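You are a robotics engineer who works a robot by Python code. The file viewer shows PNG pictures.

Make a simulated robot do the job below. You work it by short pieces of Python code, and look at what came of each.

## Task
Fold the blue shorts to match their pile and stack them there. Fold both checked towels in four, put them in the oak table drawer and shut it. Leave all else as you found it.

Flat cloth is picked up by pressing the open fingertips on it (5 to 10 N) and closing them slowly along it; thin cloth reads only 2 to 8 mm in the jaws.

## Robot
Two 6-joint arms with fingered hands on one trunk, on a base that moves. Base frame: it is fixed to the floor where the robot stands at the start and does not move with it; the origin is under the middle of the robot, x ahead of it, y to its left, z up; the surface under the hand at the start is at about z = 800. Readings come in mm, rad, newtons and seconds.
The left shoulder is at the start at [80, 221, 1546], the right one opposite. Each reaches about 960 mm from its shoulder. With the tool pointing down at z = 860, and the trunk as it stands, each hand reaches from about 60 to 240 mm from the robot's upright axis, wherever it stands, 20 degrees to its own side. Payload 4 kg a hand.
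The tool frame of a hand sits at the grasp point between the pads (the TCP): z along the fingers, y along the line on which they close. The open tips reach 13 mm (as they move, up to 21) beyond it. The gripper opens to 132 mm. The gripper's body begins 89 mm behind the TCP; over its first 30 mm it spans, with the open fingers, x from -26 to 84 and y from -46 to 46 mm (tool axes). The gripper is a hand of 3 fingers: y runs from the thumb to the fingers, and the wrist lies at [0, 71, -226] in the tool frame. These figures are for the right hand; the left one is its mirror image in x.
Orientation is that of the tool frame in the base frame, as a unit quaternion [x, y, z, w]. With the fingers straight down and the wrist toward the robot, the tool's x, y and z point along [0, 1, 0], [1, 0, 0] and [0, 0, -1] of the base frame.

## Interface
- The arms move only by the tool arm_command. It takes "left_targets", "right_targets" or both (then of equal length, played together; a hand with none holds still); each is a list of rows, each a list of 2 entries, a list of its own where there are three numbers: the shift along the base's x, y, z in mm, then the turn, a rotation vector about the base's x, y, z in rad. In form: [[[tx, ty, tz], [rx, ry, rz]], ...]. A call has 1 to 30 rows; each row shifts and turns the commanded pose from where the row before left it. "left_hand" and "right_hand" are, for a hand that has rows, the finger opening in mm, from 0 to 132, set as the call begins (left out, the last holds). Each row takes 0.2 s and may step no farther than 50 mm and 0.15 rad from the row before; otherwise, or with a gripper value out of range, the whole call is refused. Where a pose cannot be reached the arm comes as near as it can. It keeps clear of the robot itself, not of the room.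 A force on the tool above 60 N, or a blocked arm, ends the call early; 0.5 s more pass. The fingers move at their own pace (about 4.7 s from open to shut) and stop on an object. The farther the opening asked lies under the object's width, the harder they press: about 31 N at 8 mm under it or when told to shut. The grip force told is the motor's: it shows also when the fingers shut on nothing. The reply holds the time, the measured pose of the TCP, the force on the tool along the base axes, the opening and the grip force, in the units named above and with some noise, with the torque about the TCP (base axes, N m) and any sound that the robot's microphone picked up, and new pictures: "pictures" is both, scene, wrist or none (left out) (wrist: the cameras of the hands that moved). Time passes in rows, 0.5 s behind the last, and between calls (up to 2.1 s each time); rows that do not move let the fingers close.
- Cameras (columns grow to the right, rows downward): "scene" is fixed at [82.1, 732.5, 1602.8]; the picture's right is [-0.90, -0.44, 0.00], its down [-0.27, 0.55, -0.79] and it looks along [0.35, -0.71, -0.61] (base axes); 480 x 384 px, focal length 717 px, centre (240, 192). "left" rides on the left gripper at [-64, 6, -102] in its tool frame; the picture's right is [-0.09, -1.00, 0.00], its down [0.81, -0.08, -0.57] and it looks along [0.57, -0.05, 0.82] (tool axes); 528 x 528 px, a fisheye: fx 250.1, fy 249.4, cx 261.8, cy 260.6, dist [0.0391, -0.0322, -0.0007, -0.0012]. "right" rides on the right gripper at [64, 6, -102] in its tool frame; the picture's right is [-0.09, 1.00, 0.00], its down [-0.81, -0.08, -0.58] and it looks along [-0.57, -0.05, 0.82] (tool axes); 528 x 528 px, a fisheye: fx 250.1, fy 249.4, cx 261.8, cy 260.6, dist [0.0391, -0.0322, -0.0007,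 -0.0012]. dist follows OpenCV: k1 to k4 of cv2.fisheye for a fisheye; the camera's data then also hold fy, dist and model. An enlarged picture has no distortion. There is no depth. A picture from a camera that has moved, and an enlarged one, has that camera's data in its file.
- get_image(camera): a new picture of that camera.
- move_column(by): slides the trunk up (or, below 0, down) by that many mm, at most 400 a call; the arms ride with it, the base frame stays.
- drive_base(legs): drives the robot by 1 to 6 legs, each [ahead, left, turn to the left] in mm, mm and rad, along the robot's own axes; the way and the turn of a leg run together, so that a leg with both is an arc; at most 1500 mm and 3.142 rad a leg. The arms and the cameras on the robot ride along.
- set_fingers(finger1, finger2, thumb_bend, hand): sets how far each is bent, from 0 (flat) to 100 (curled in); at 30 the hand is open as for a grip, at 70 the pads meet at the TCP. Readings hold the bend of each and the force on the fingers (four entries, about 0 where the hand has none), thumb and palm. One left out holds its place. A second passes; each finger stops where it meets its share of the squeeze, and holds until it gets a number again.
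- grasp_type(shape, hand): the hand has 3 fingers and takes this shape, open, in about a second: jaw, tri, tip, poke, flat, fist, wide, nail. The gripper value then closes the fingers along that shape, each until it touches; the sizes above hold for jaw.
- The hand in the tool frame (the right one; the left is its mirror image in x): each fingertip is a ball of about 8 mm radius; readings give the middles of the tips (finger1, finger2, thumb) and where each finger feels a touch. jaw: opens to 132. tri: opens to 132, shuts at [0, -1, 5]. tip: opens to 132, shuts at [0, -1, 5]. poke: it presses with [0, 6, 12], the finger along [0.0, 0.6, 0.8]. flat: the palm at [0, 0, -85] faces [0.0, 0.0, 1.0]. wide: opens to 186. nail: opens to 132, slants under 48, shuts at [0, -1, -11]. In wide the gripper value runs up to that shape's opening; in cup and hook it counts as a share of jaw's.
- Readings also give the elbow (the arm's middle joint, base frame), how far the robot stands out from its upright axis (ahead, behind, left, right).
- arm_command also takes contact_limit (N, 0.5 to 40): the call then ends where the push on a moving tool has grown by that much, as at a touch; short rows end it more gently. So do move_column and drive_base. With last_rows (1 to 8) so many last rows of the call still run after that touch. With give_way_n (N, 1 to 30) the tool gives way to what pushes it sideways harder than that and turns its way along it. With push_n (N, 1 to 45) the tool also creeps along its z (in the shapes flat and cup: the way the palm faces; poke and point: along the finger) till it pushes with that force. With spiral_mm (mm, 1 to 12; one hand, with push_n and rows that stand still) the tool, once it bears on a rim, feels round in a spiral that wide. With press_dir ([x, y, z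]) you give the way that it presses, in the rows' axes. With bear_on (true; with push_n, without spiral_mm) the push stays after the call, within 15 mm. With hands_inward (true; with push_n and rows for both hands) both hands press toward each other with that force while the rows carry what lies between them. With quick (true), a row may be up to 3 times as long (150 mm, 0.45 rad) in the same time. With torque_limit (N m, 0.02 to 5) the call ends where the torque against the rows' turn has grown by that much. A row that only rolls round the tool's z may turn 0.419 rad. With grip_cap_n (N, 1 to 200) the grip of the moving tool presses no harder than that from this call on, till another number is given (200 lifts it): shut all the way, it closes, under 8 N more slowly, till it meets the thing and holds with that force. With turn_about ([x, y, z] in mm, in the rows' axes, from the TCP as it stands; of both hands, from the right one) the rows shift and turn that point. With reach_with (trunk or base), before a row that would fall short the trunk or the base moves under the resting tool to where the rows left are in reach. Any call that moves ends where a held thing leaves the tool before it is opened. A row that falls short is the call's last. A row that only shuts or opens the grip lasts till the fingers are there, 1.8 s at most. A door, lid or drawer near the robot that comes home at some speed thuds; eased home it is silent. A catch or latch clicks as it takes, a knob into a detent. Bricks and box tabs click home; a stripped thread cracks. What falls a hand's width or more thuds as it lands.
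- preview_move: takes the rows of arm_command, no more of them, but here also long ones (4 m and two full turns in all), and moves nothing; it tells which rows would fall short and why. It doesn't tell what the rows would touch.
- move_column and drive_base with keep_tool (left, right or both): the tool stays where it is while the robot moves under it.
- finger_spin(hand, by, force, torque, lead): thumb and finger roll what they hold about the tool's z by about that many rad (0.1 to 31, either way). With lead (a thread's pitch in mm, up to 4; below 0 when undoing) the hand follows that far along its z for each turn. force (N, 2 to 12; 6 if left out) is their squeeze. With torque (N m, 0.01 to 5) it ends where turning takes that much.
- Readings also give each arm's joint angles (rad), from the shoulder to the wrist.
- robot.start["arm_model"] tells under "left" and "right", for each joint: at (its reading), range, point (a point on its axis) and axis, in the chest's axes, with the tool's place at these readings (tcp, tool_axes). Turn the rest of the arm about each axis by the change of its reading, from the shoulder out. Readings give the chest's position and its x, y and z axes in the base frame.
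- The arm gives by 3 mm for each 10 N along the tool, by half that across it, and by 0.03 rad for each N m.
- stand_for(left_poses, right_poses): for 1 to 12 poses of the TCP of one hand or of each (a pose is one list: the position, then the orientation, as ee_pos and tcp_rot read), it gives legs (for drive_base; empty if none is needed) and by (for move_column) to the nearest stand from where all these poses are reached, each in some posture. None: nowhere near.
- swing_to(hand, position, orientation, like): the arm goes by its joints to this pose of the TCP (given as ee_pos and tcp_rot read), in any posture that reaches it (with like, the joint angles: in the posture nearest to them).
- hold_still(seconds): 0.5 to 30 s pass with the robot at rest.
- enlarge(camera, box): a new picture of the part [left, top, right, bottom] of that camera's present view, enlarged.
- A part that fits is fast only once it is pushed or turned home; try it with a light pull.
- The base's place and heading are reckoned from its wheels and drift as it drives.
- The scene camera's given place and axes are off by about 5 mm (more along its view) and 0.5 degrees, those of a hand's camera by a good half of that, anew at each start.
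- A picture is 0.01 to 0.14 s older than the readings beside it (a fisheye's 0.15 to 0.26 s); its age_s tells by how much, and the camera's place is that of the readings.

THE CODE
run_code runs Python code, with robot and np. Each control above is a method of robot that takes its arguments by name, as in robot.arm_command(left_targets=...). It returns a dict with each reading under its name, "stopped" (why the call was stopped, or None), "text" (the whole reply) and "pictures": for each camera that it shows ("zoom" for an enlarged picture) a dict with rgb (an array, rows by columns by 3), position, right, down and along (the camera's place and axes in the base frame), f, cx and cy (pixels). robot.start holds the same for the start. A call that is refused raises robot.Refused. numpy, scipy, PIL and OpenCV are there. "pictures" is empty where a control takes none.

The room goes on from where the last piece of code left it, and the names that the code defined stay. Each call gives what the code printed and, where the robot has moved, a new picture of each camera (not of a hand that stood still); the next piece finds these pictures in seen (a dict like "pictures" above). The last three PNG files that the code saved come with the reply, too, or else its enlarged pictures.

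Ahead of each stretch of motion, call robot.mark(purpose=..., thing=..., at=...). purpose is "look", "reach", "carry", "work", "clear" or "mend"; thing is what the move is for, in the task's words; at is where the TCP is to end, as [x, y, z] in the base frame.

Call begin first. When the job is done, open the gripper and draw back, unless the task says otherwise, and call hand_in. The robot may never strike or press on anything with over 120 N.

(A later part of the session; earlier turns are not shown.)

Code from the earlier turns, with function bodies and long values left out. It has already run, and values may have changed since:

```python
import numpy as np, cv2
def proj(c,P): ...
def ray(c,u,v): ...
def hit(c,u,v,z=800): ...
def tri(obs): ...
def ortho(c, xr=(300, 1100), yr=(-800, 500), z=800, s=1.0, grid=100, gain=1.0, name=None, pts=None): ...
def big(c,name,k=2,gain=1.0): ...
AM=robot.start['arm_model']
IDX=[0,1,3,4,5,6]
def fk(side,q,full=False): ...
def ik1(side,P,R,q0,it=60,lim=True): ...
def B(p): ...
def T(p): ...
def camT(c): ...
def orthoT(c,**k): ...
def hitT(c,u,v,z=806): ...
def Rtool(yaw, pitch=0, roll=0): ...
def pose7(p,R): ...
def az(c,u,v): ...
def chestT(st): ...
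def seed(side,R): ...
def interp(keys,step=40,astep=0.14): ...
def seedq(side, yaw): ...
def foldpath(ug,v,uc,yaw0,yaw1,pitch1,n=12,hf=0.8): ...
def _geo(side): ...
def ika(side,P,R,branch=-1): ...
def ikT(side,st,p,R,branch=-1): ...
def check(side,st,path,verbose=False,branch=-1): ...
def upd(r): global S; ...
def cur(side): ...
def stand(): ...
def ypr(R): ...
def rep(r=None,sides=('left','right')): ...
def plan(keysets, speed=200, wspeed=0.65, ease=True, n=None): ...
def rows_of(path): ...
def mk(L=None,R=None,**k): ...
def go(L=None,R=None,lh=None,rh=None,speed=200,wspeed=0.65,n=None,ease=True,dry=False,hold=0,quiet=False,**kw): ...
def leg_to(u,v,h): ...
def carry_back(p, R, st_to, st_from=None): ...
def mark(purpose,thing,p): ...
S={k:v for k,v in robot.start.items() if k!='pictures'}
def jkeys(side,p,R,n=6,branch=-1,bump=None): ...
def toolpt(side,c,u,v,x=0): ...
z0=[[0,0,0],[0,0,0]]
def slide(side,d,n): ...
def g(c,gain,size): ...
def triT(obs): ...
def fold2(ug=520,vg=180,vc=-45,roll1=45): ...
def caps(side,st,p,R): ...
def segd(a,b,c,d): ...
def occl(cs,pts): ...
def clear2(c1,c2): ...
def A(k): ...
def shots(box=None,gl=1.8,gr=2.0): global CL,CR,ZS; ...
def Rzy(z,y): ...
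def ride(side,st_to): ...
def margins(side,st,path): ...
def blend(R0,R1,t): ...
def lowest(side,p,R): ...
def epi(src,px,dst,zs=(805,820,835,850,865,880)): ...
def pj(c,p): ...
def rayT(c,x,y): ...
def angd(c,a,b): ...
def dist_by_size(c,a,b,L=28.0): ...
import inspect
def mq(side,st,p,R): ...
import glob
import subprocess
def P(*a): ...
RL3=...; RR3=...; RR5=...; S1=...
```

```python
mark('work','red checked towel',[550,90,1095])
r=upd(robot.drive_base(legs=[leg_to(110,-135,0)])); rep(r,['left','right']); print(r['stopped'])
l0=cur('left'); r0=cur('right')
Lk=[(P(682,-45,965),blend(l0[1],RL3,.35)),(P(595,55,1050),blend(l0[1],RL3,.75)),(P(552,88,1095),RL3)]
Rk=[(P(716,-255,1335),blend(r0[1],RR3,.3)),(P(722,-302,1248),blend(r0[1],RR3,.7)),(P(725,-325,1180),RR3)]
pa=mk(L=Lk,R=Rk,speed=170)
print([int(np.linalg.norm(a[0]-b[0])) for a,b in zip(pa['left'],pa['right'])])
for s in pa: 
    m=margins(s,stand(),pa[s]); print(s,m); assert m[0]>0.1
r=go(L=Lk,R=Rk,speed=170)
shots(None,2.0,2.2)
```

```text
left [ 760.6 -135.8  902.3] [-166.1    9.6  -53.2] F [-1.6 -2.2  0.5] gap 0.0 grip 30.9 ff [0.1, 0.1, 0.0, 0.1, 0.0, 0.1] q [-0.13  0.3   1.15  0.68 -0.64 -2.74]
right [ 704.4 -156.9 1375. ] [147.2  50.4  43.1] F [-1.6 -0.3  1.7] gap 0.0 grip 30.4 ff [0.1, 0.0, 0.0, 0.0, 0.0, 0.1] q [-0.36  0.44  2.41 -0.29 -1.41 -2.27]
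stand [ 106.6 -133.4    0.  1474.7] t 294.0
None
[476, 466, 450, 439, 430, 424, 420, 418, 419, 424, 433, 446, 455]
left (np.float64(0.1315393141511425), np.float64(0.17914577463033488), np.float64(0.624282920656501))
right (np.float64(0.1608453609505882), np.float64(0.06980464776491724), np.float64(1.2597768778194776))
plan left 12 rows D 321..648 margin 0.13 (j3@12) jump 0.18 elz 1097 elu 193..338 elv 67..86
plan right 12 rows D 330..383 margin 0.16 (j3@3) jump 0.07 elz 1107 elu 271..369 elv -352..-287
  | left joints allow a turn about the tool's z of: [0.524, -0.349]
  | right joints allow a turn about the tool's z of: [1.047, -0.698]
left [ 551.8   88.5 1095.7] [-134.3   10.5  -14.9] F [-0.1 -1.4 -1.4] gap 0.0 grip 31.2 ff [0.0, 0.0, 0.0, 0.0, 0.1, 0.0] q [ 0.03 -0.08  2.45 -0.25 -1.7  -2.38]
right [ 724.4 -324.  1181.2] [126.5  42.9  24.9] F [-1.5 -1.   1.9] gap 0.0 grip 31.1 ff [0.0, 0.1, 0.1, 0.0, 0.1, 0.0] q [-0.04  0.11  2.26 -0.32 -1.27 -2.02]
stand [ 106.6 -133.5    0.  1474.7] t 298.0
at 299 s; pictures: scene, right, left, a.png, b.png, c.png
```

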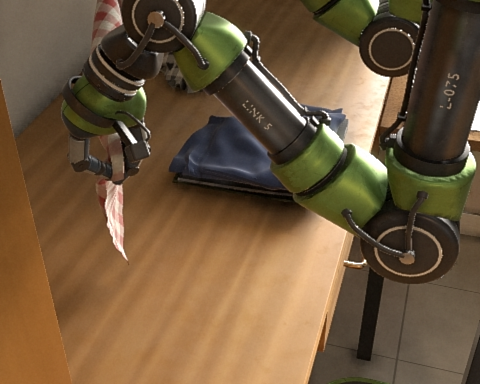

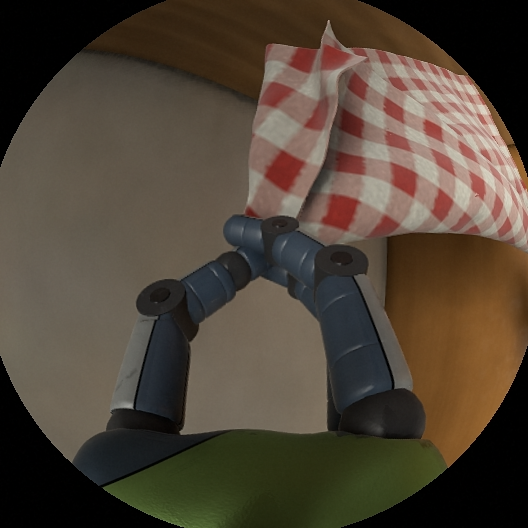

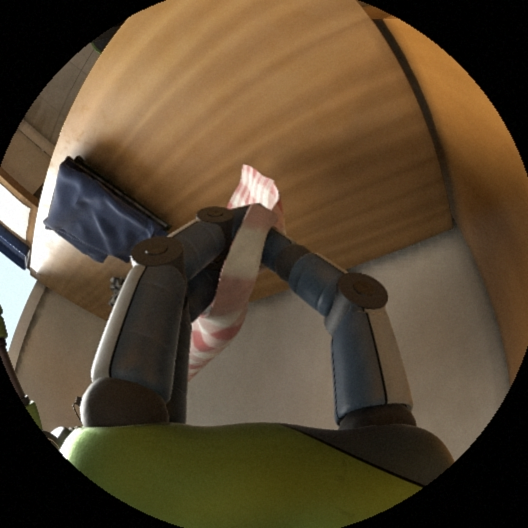

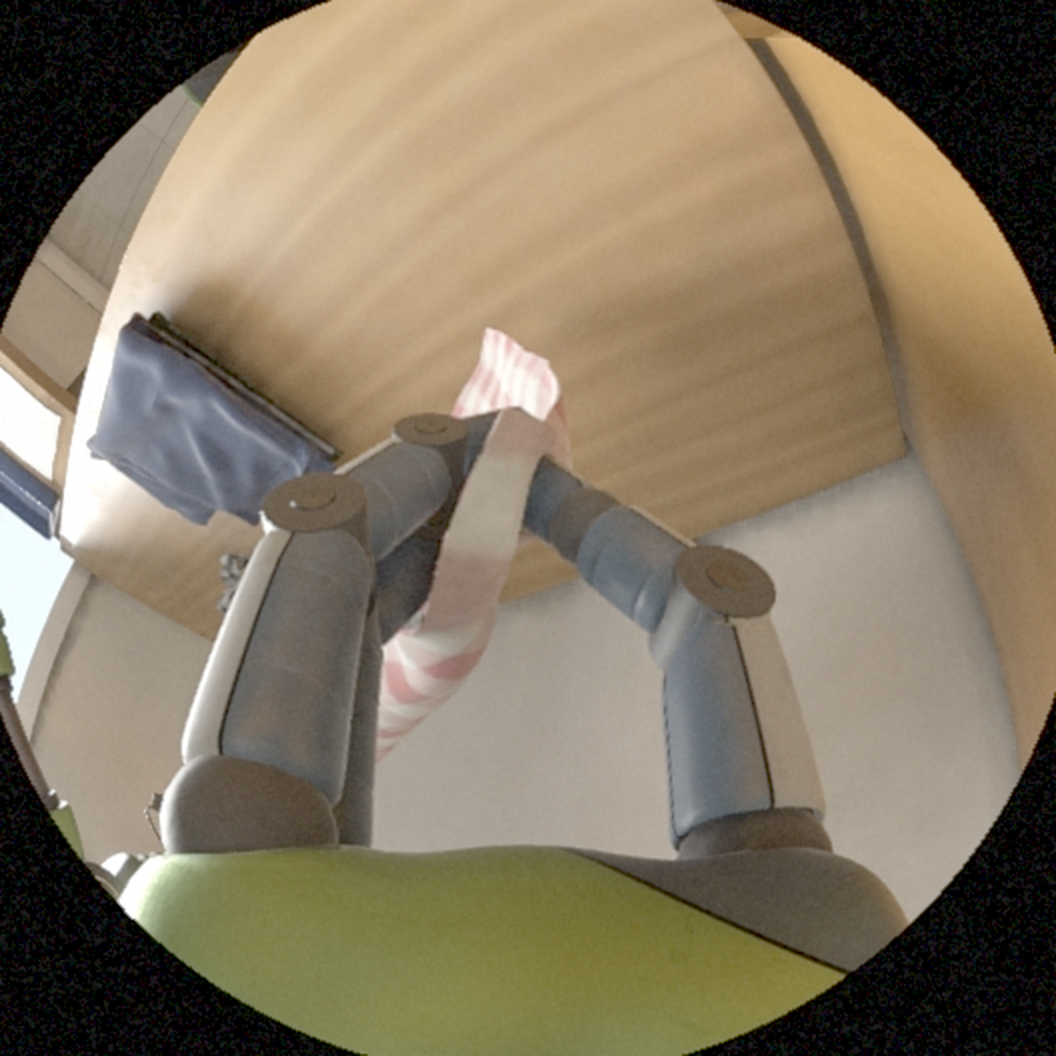

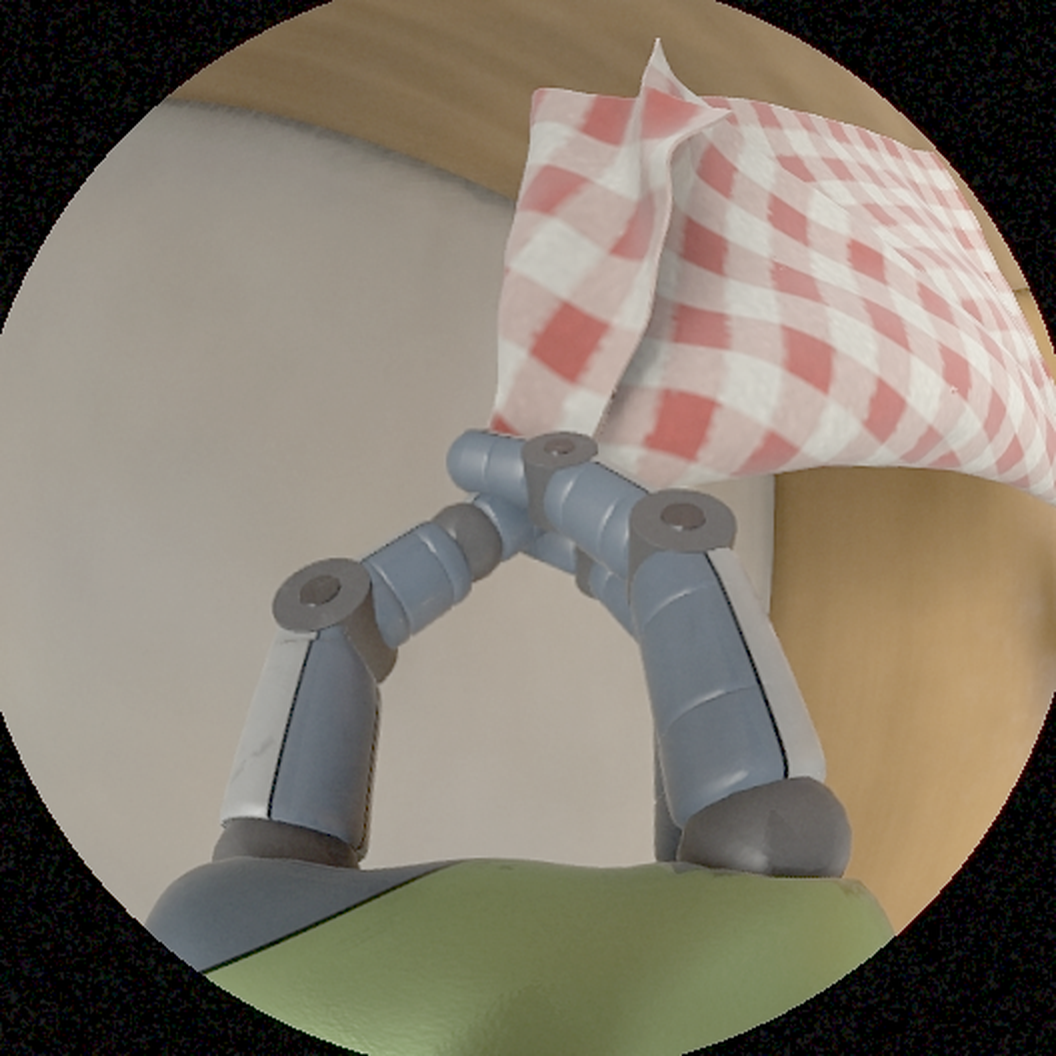

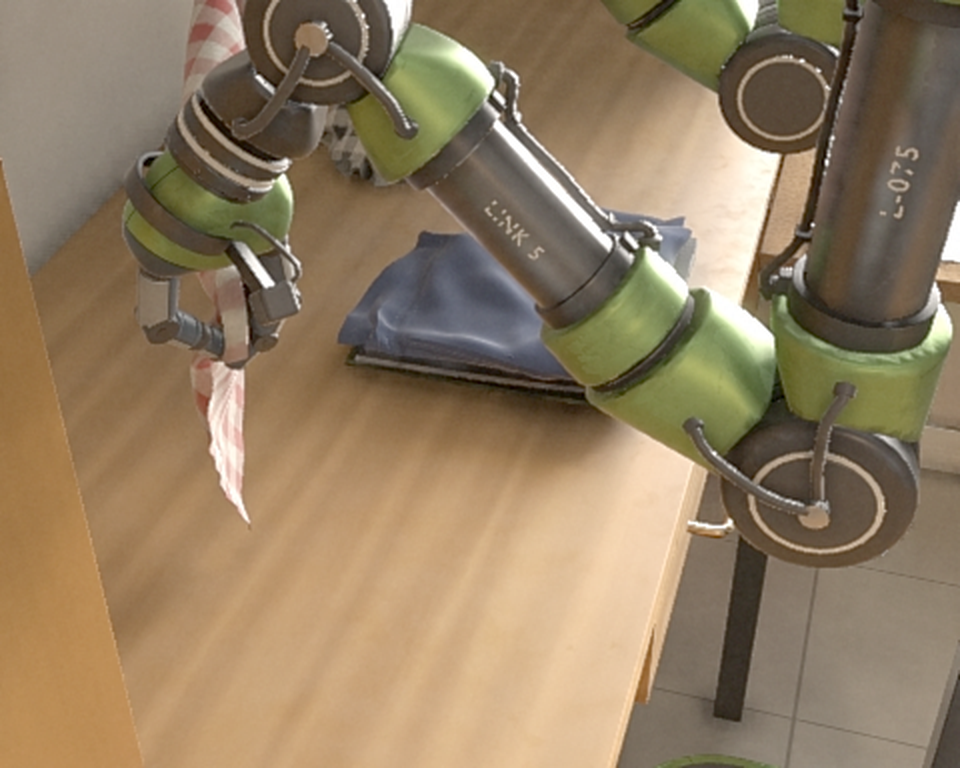

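```python
print(triT([(ZS,250/2,527/2),(CL,488/2,328/2),(CR,935/2,151/2)]))
print(triT([(ZS,250/2,527/2),(CL,488/2,328/2)]))
Z1=robot.enlarge(camera='right',box=[250,0,528,278])['pictures']['zoom']; big(Z1,'a.png',2,2.0)
```

```text
(array([609.4, -28.3, 822.8]), array([6. , 4.5, 3. ]))
(array([600.5, -11.3, 846.5]), array([2.8, 2.8]))
at 300 s; pictures: a.png
```

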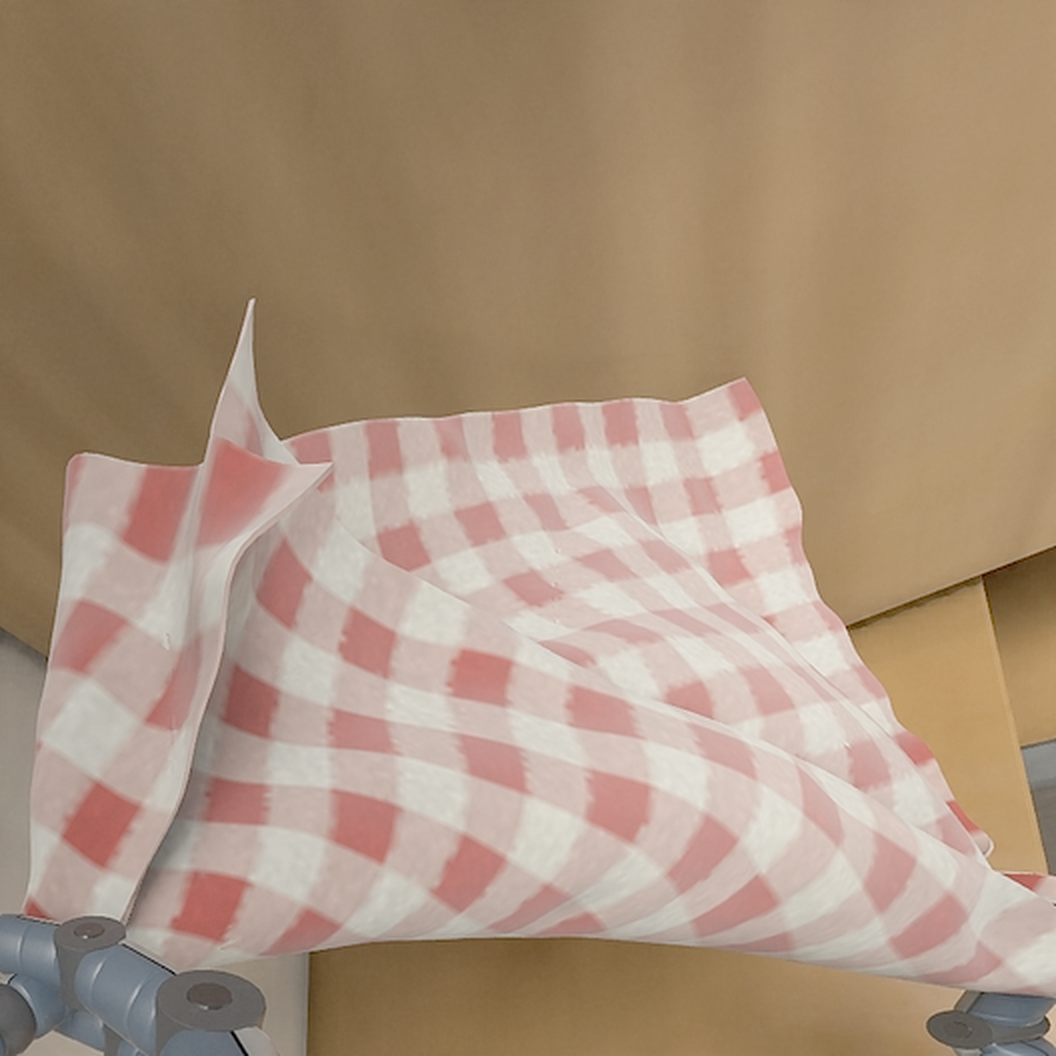

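```python
mark('work','red checked towel',[748,152,900])
Lk=[(P(575,97,1064),RL3),(P(662,128,978),RL3),(P(748,152,900),Rtool(-125,15,-15))]
Rk=[(P(742,-318,1128),RR3),(P(810,-300,990),RR3),(P(868,-282,858),RR5)]
pa=mk(L=Lk,R=Rk,speed=150)
print([int(np.linalg.norm(a[0]-b[0])) for a,b in zip(pa['left'],pa['right'])])
for s in pa: 
    m=margins(s,stand(),pa[s]); print(s,m,check(s,stand(),pa[s])); assert m[0]>0.1
r=go(L=Lk,R=Rk,speed=150)
shots(None,2.0,2.2)
```

```text
[455, 454, 452, 451, 451, 451, 452, 452, 452, 452, 452, 452, 452, 452]
left (np.float64(0.12894230462711231), np.float64(0.10383102764336738), np.float64(1.0267328483097902)) D 320..591 margin 0.13 (j3@0) jump 0.10 elz 1098 elu 194..309 elv 86..102
right (np.float64(0.32814737189780985), np.float64(0.2122899599067234), np.float64(0.5436928893952647)) D 382..689 margin 0.33 (j3@0) jump 0.21 elz 1104 elu 253..376 elv -351..-322
plan left 13 rows D 320..591 margin 0.13 (j3@0) jump 0.10 elz 1098 elu 194..309 elv 86..102
plan right 13 rows D 382..689 margin 0.33 (j3@0) jump 0.21 elz 1104 elu 253..376 elv -351..-322
  | left joints allow a turn about the tool's z of: [0.524, -5.411]
  | right joints allow a turn about the tool's z of: [5.236, -0.524]
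left [747.4 152.4 899.6] [-124.    15.3  -15. ] F [-0.6 -0.7 -1.1] gap 0.0 grip 30.9 ff [0.0, 0.0, 0.0, 0.1, 0.0, 0.0] q [ 0.13  0.22  1.46 -0.31 -1.03 -2.09]
right [ 868.4 -282.   857. ] [123.9  41.   15.3] F [-1.4 -0.2  1.6] gap 0.0 grip 31.0 ff [0.0, 0.0, 0.0, 0.1, 0.0, 0.0] q [-0.17  0.41  0.86 -1.27 -0.55 -0.91]
stand [ 106.6 -133.5    0.  1474.7] t 303.6
at 304 s; pictures: scene, right, left, a.png, b.png, c.png
```

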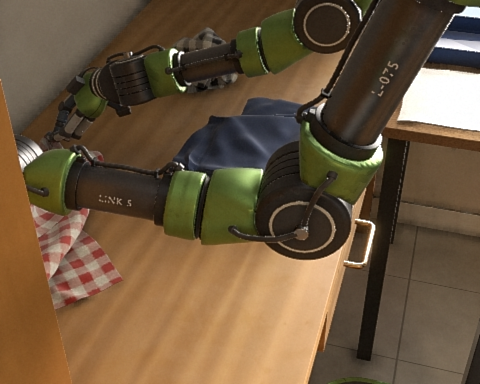

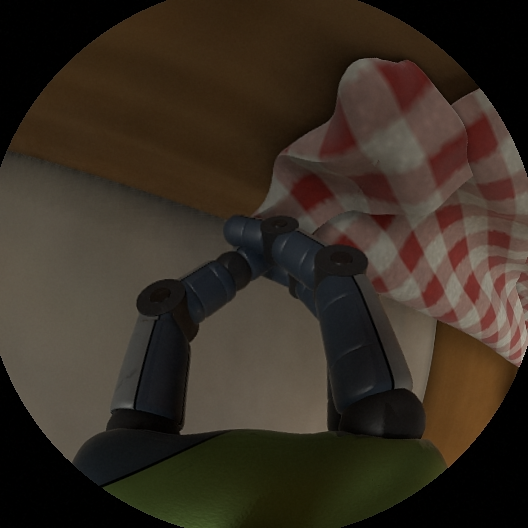

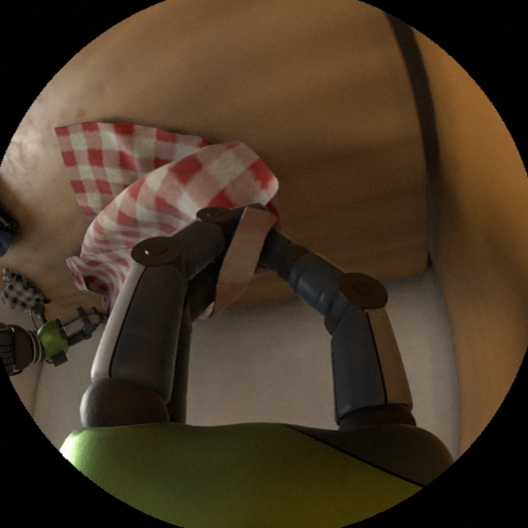

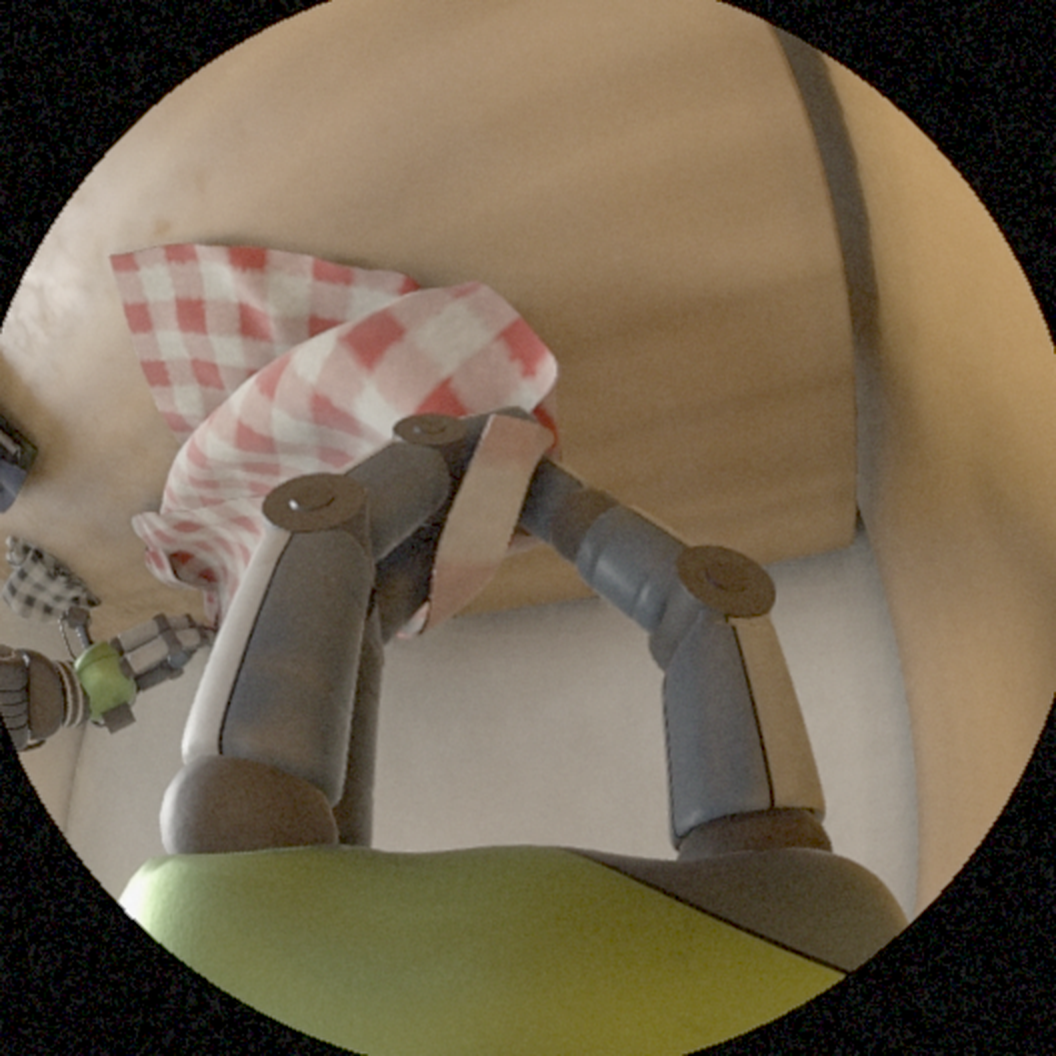

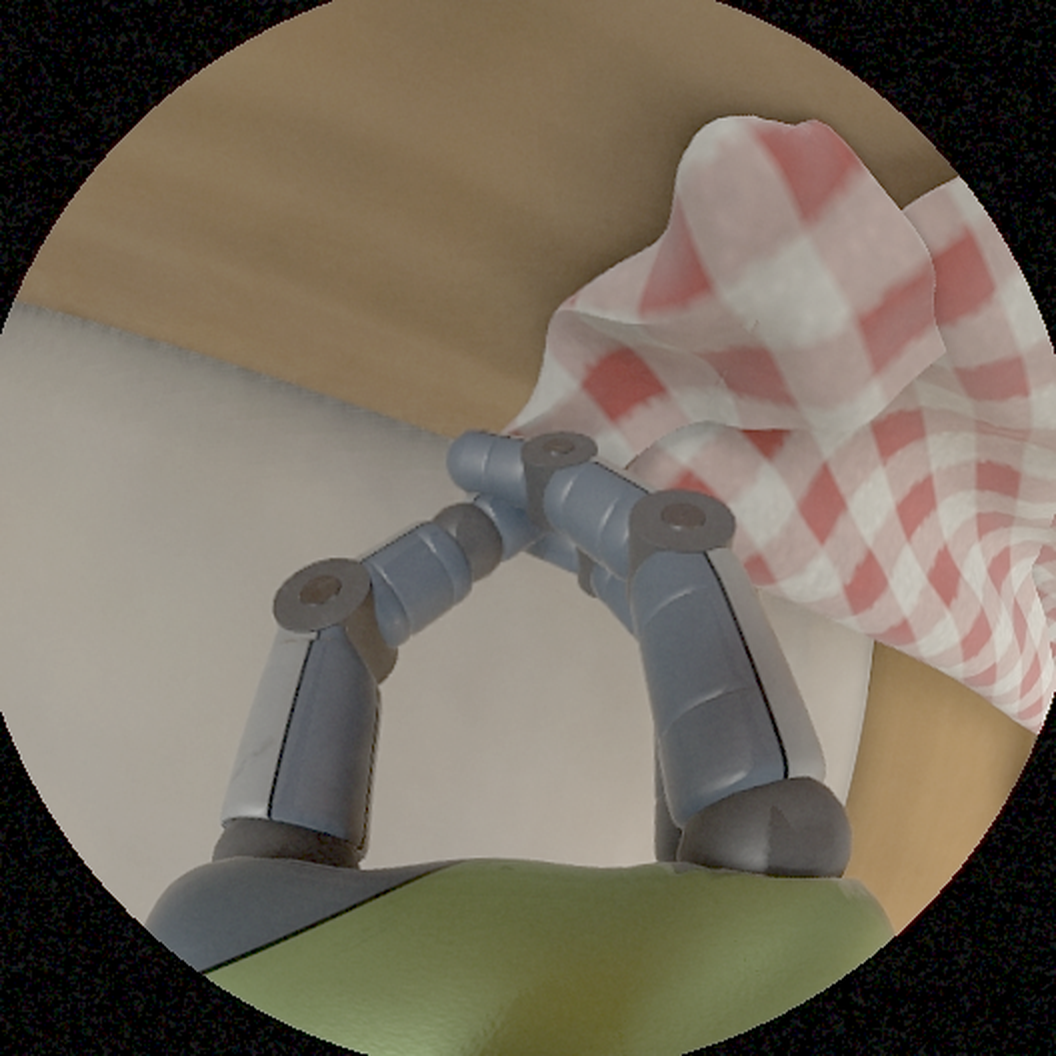

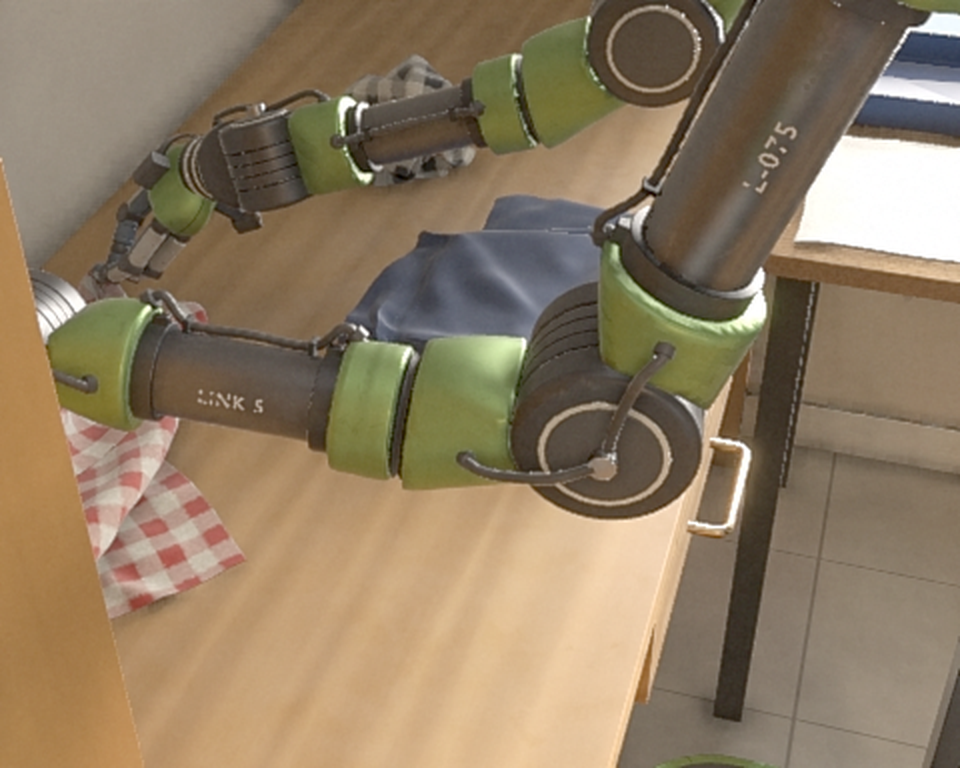

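```python
for px in [(246,560),(110,617),(165,460)]: print('scene',np.round(hitT(ZS,px[0]/2,px[1]/2,803)))
for px in [(110,256),(180,243),(315,257),(400,275),(180,435)]: print('left',np.round(hitT(CL,px[0]/2,px[1]/2,803)))
print(triT([(ZS,246/2,560/2),(CL,110/2,256/2)]))
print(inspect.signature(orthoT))
orthoT(CL,(500,900),(-250,200),803,2,'a.png',2.0,50)
```

```text
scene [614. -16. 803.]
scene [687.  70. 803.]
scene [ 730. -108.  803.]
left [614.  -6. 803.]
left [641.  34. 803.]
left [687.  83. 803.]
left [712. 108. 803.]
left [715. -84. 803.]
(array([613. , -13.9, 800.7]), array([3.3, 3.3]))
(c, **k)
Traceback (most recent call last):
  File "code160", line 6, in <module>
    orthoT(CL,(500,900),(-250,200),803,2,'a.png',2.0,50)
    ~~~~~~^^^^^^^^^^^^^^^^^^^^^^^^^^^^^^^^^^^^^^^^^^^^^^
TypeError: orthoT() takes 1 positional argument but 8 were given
at 304 s; pictures: none, as the robot has not moved
```

```python
orthoT(CL,xr=(500,950),yr=(-250,200),z=803,s=2,name='a.png',gain=2.0,grid=50)
print(subprocess.run("grep -n -A22 -E '^def (lowest|caps|clear2|rep)\\(' lib*.py | head -120",shell=True,capture_output=True,text=True).stdout)
```

```text
lib7.py:13:def rep(r=None,sides=('left','right')):
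lib7.py-14-    if r is not None and r.get('stopped'): print('STOPPED:',r['stopped'])
lib7.py-15-    if r is not None:
lib7.py-16-        for ln in r['text'].split('\n'):
lib7.py-17-            if not any(ln.startswith(k) for k in ('left_','right_','time_s','trunk','robot x','stands','chest')): print('  |',ln)
lib7.py-18-    for s in sides:
lib7.py-19-        p,R=cur(s); print(s,np.round(p,1),ypr(R),'F',np.round(T(S[s+'_force']),1),'gap',S[s+'_finger_gap'],'grip',S[s+'_grip_force'],'ff',S[s+'_finger forces'],'q',np.round(np.array(S[s+'_joint angles'])[IDX],2))
lib7.py-20-    print('stand',np.round(stand(),1),'t',S['time_s'])
lib7.py-21-def plan(keysets,speed=200,wspeed=0.65,ease=True,n=None,lim=1):
lib7.py-22-    # keysets: dict side -> list of (p,R), first = present pose; equal numbers of keys; one smooth path through them
lib7.py-23-    K=len(next(iter(keysets.values())))
lib7.py-24-    d=np.zeros(K-1)
lib7.py-25-    for ks in keysets.values():
lib7.py-26-        for i in range(K-1):
lib7.py-27-            d[i]=max(d[i],np.linalg.norm(np.array(ks[i+1][0],float)-ks[i][0])/speed,np.linalg.norm(Rot.from_matrix(ks[i+1][1]@ks[i][1].T).as_rotvec())/wspeed,1e-3)
lib7.py-28-    t=np.r_[0,np.cumsum(d)]
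lib7.py-29-    N=n or max(1,int(np.ceil(t[-1]/0.2))+(1 if ease and t[-1]>0.3 else 0))
lib7.py-30-    while True:
lib7.py-31-        w=np.ones(N)
lib7.py-32-        if ease and N>=3: w[0]=w[-1]=0.5
lib7.py-33-        s=np.r_[0,np.cumsum(w)]/w.sum()*t[-1]; s[-1]=t[-1]
lib7.py-34-        out={}; ok=True
lib7.py-35-        for side,ks in keysets.items():
--
lib9.py:3:def caps(side,st,p,R):
lib9.py-4-    q,D,el,wr,e=ikT(side,st,p,R); c,Rc=chestT(st); sh=c+Rc@_geo(side)['S']; p=np.array(p,float)
lib9.py-5-    hb=p+R@np.array([0,0,-140.]); cm=p+R@np.array([64 if side=='right' else -64,6,-102.])
lib9.py-6-    return [(sh,el,55),(el,wr,48),(wr,hb,52),(hb,p+R@np.array([0,0,-30.]),45),(hb,cm,18)]
lib9.py-7-def segd(a,b,c,d):
lib9.py-8-    t=np.linspace(0,1,9)[:,None]; P=a+(b-a)*t; e=d-c; s=np.clip(((P-c)@e)/(e@e),0,1)[:,None]
lib9.py-9-    return np.linalg.norm(P-(c+s*e),axis=1).min()
lib9.py-10-def occl(cs,pts):
lib9.py-11-    return np.mean([any(segd(a,b,CAM,np.array(q,float))<r for a,b,r in cs) for q in pts])
lib9.py:12:def clear2(c1,c2): return min(segd(a,b,c,d)-r-s for a,b,r in c1 for c,d,s in c2)
at 304 s; pictures: a.png
```

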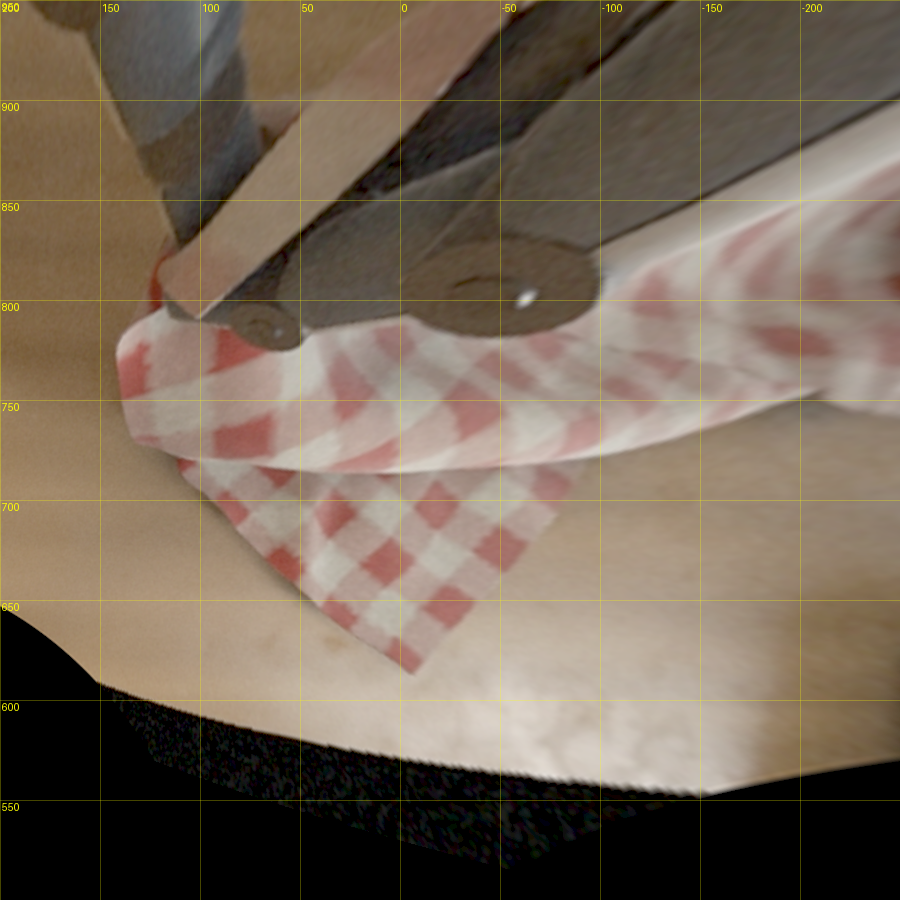

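```python
st=stand()
cl=caps('left',st,*cur('left'))
for yaw in (142,150,-38):
    Rg=Rtool(yaw,0,0)
    for z in (870,816): print(yaw,z,mq('right',st,(648,-7,z),Rg)[:3],round(clear2(cl,caps('right',st,P(648,-7,z),Rg))))
Rg=Rtool(142,0,0)
Rk=[(P(860,-292,868),None),(P(815,-305,925),Rtool(135,32,10)),(P(700,-150,935),Rtool(140,12,4)),(P(648,-14,868),Rg)]
pa=mk(R=Rk); print(check('right',st,pa['right']),margins('right',st,pa['right']),[round(clear2(cl,caps('right',st,*k))) for k in pa['right']])
print(np.round(cur('right')[1],2))
```

```text
142 870 (np.float64(0.63), 5, array([-0.77,  0.55,  0.89, -0.7 , -1.38, -1.6 ])) 9
142 816 (np.float64(0.81), 5, array([-0.76,  0.66,  0.53, -0.75, -1.2 , -1.42])) 31
150 870 (np.float64(0.7), 5, array([-0.76,  0.52,  0.95, -0.69, -1.31, -1.73])) 15
150 816 (np.float64(0.87), 5, array([-0.76,  0.6 ,  0.65, -0.75, -1.14, -1.57])) 36
-38 870 (np.float64(0.42), 5, array([-0.53,  0.74,  0.55,  0.64, -1.59,  1.11])) 72
-38 816 (np.float64(0.6), 5, array([-0.53,  0.84,  0.22,  0.65, -1.4 ,  0.97])) 67
D 570..690 margin 0.59 (j5@11) jump 0.40 elz 1114 elu 290..377 elv -336..-201 (np.float64(0.5856356831078393), np.float64(0.39803555025548376), np.float64(0.5404715600306885)) [322, 325, 328, 329, 318, 288, 249, 207, 168, 135, 100, 65, 31, 16]
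[[-0.54 -0.54  0.64]
 [-0.56  0.8   0.2 ]
 [-0.63 -0.25 -0.74]]
at 304 s; pictures: none, as the robot has not moved
```

```python
def run(L=None,R=None,lh=None,rh=None,lead=0,hold=0,speed=200,wspeed=0.65,n=None,ease=True,minm=0.1,**kw):
    pa=mk(L,R,speed=speed,wspeed=wspeed,n=n,ease=ease)
    for s in pa:
        m=margins(s,stand(),pa[s]); print('plan',s,len(pa[s])-1,check(s,stand(),pa[s])); assert m[0]>minm,(s,m)
    rows={s:[z0]*lead+rows_of(p)+[z0]*hold for s,p in pa.items()}
    N=len(next(iter(rows.values())))
    for i in range(0,N,30):
        a={s+'_targets':r[i:i+30] for s,r in rows.items()}
        if lh is not None and i==0: a['left_hand']=lh
        if rh is not None and i==0: a['right_hand']=rh
        r=upd(robot.arm_command(**a,**kw))
        if r['stopped']: break
    rep(r,tuple(rows)); return r
Rg=Rtool(143,3,4)
Rk=[(P(852,-292,880),None),(P(805,-290,930),Rtool(137,30,10)),(P(700,-140,925),Rtool(141,11,5)),(P(646,-12,858),Rg)]
pa=mk(R=Rk); print([round(clear2(cl,caps('right',st,*k))) for k in pa['right']])
mark('reach','red checked towel',[648,-7,816])
r=run(R=Rk,rh=32,lead=3,speed=190)
shots(None,2.0,2.2)
```

```text
[322, 325, 326, 318, 302, 268, 224, 180, 144, 110, 76, 44, 30]
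plan right 13 D 574..690 margin 0.65 (j5@11) jump 0.36 elz 1114 elu 292..377 elv -333..-216
  | right joints allow a turn about the tool's z of: [1.222, -1.047]
right [645.4 -11.8 858.6] [143.    3.2   3.9] F [-0.8 -0.1  1.5] gap 32.3 grip 0.1 ff [0.0, 0.0, 0.1, 0.1, 0.0, 0.1] q [-0.76  0.45  1.03 -0.7  -1.33 -1.58]
stand [ 106.6 -133.5    0.  1474.7] t 308.1
at 308 s; pictures: scene, right, a.png, b.png, c.png
```

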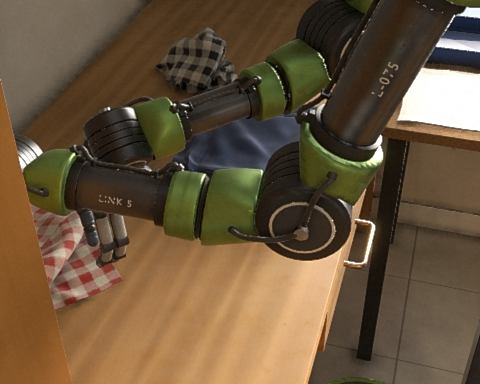

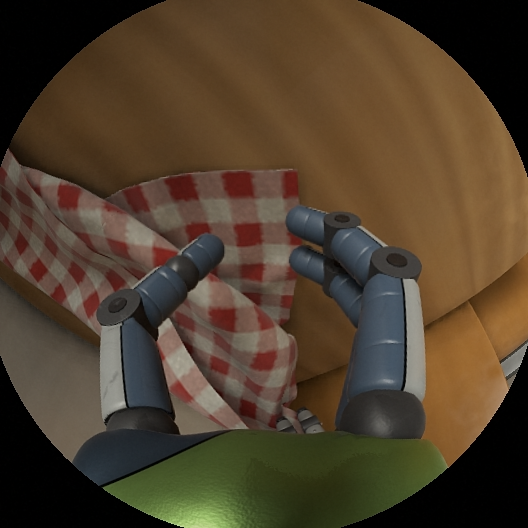

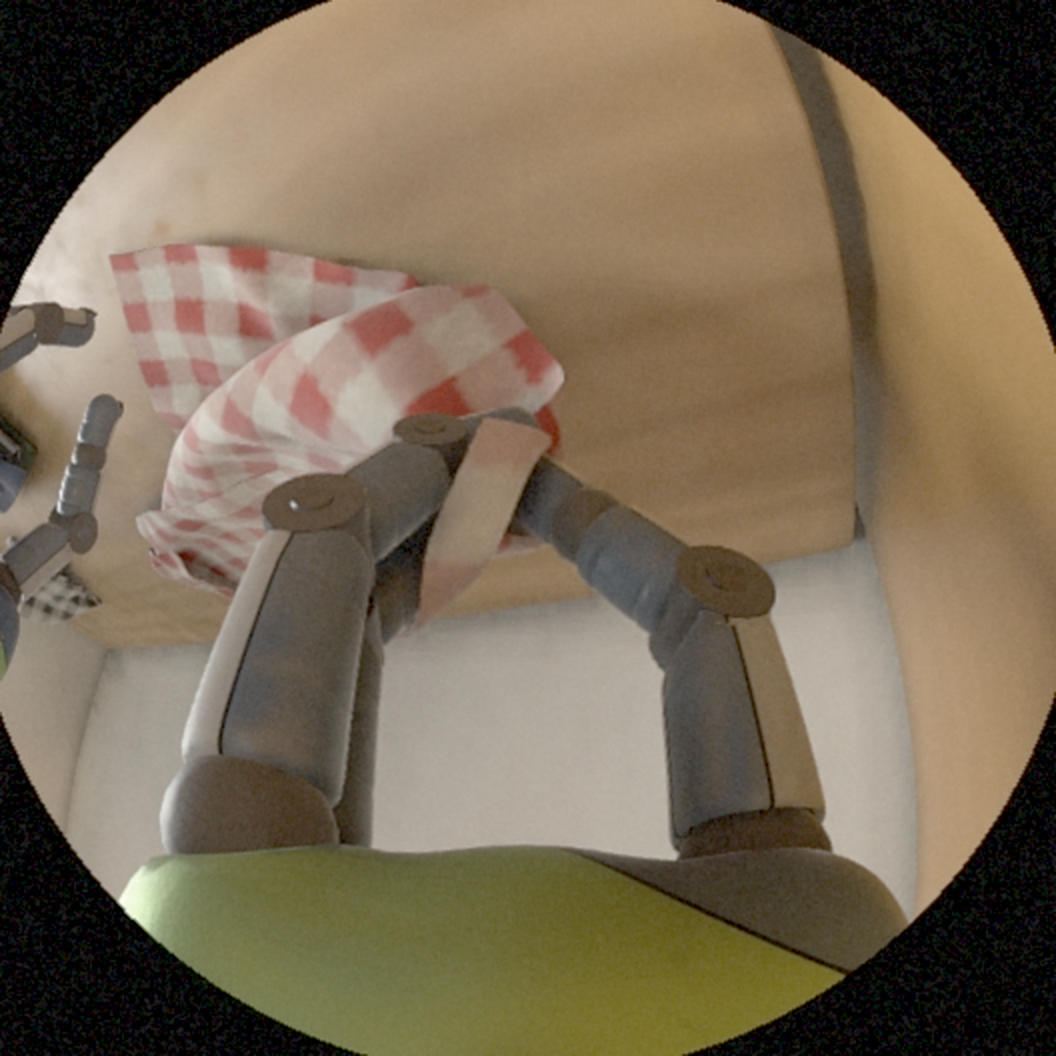

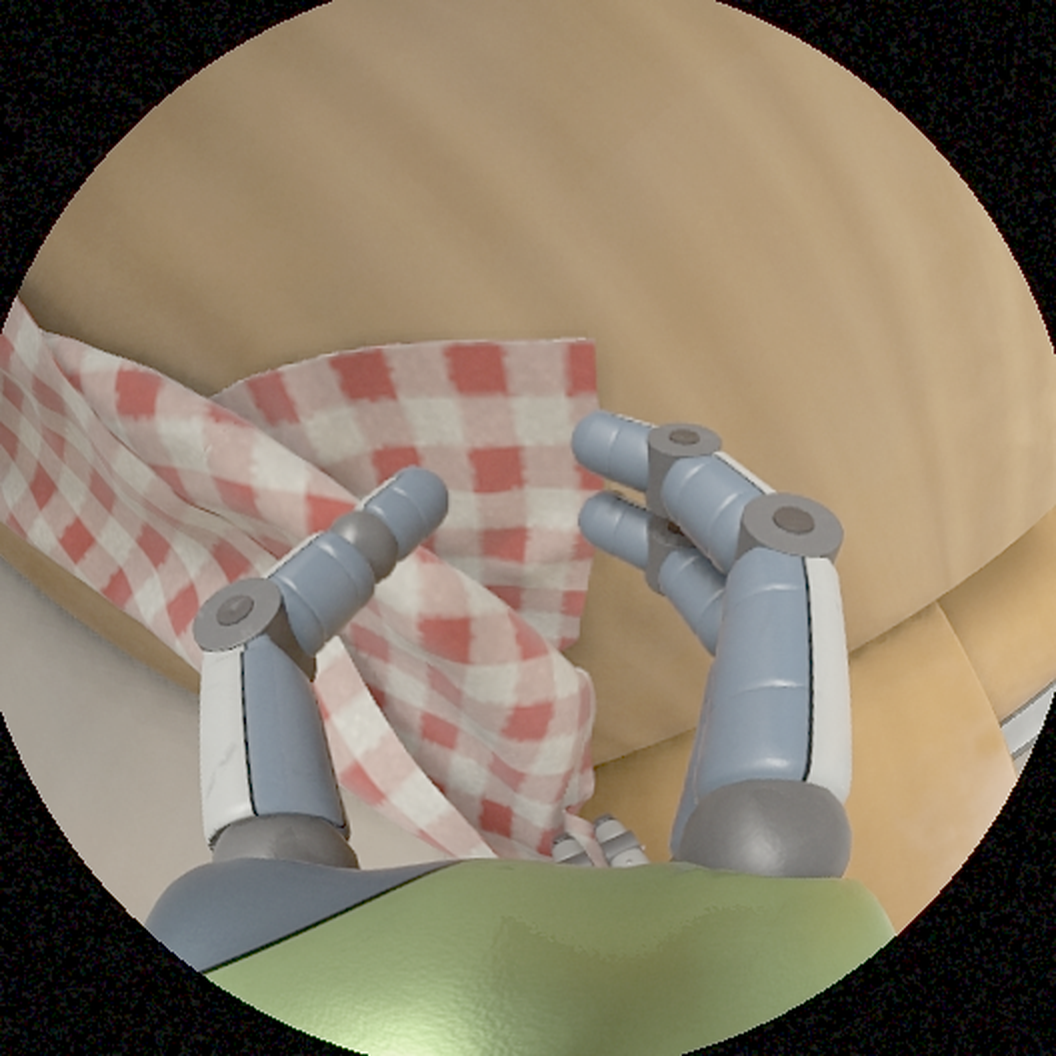

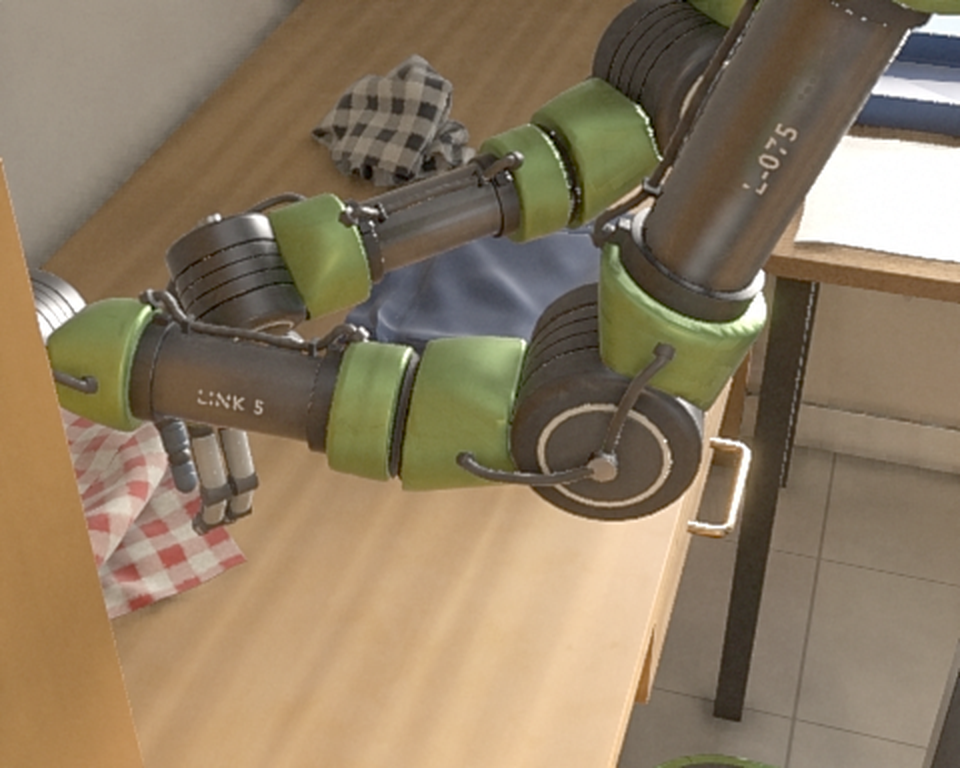

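```python
for px in [(595,338),(597,400),(590,575),(500,340),(385,345)]: print(np.round(hitT(CR,px[0]/2,px[1]/2,802.5),1))
print(triT([(CR,595/2,338/2),(CL,110/2,256/2)]))
print(triT([(CR,474/2,368/2),(CL,138/2,317/2)]),triT([(CR,497/2,470/2),(CL,190/2,314/2)]))
p,R=cur('right'); print([np.round(p+R@np.array(t),1) for t in S['right_fingertips']] if 'right_fingertips' in S else [k for k in S if k.startswith('right')])
```

```text
[615.  -11.5 802.5]
[628.2   6.3 802.5]
[681.5  71.8 802.5]
[637.7 -30.8 802.5]
[665.2 -55.5 802.5]
(array([613.9, -10.3, 800. ]), array([1.5, 1.5]))
(array([648.8, -28.7, 800.7]), array([2.2, 2.2])) (array([670.2,   4.5, 802.7]), array([2.4, 2.4]))
[array([619.1,  -6.1, 852.5]), array([633.7,  12.7, 855. ]), array([665. , -26.7, 854.4])]
at 308 s; pictures: none, as the robot has not moved
```

```python
Rg=Rtool(141,2,3)
r=run(R=[(P(648.5,-11.5,819),Rg)],speed=90)
r=upd(robot.arm_command(right_targets=[z0]*3,push_n=6)); rep(r,['right'])
r=upd(robot.arm_command(right_targets=[z0]*7,right_hand=0,push_n=6)); rep(r,['right'])
shots(None,2.0,2.2)
Y=robot.enlarge(camera='right',box=[190,160,340,310])['pictures']['zoom']; big(Y,'c.png',2,2.2)
```

```text
plan right 4 D 666..697 margin 0.69 (j5@0) jump 0.10 elz 1156 elu 332..354 elv -216..-196
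  | right joints allow a turn about the tool's z of: [0.524, -1.222]
right [648.9 -11.7 818.7] [141.1   1.8   3.3] F [ 0.  -0.5  1.1] gap 32.3 grip 0.0 ff [0.1, 0.1, 0.0, 0.1, 0.1, 0.0] q [-0.76  0.53  0.78 -0.72 -1.24 -1.46]
stand [ 106.6 -133.5    0.  1474.7] t 309.4
  | right joints allow a turn about the tool's z of: [0.349, -1.222]
right [648.9 -11.4 815.6] [141.1   1.8   3.3] F [-1.  -0.7  1.2] gap 32.3 grip 0.1 ff [0.0, 0.1, 0.0, 0.1, 0.1, 0.0] q [-0.76  0.54  0.76 -0.72 -1.23 -1.45]
stand [ 106.6 -133.5    0.  1474.7] t 310.4
  | right joints allow a turn about the tool's z of: [0.349, -1.222]
right [649.4 -10.  814.5] [141.1   1.9   3.3] F [-0.8 -1.5  6.9] gap 0.0 grip 30.7 ff [0.0, 0.0, 0.0, 0.1, 0.0, 0.0] q [-0.76  0.55  0.74 -0.73 -1.22 -1.44]
stand [ 106.6 -133.5    0.  1474.8] t 314.2
at 314 s; pictures: scene, right, a.png, b.png, c.png
```

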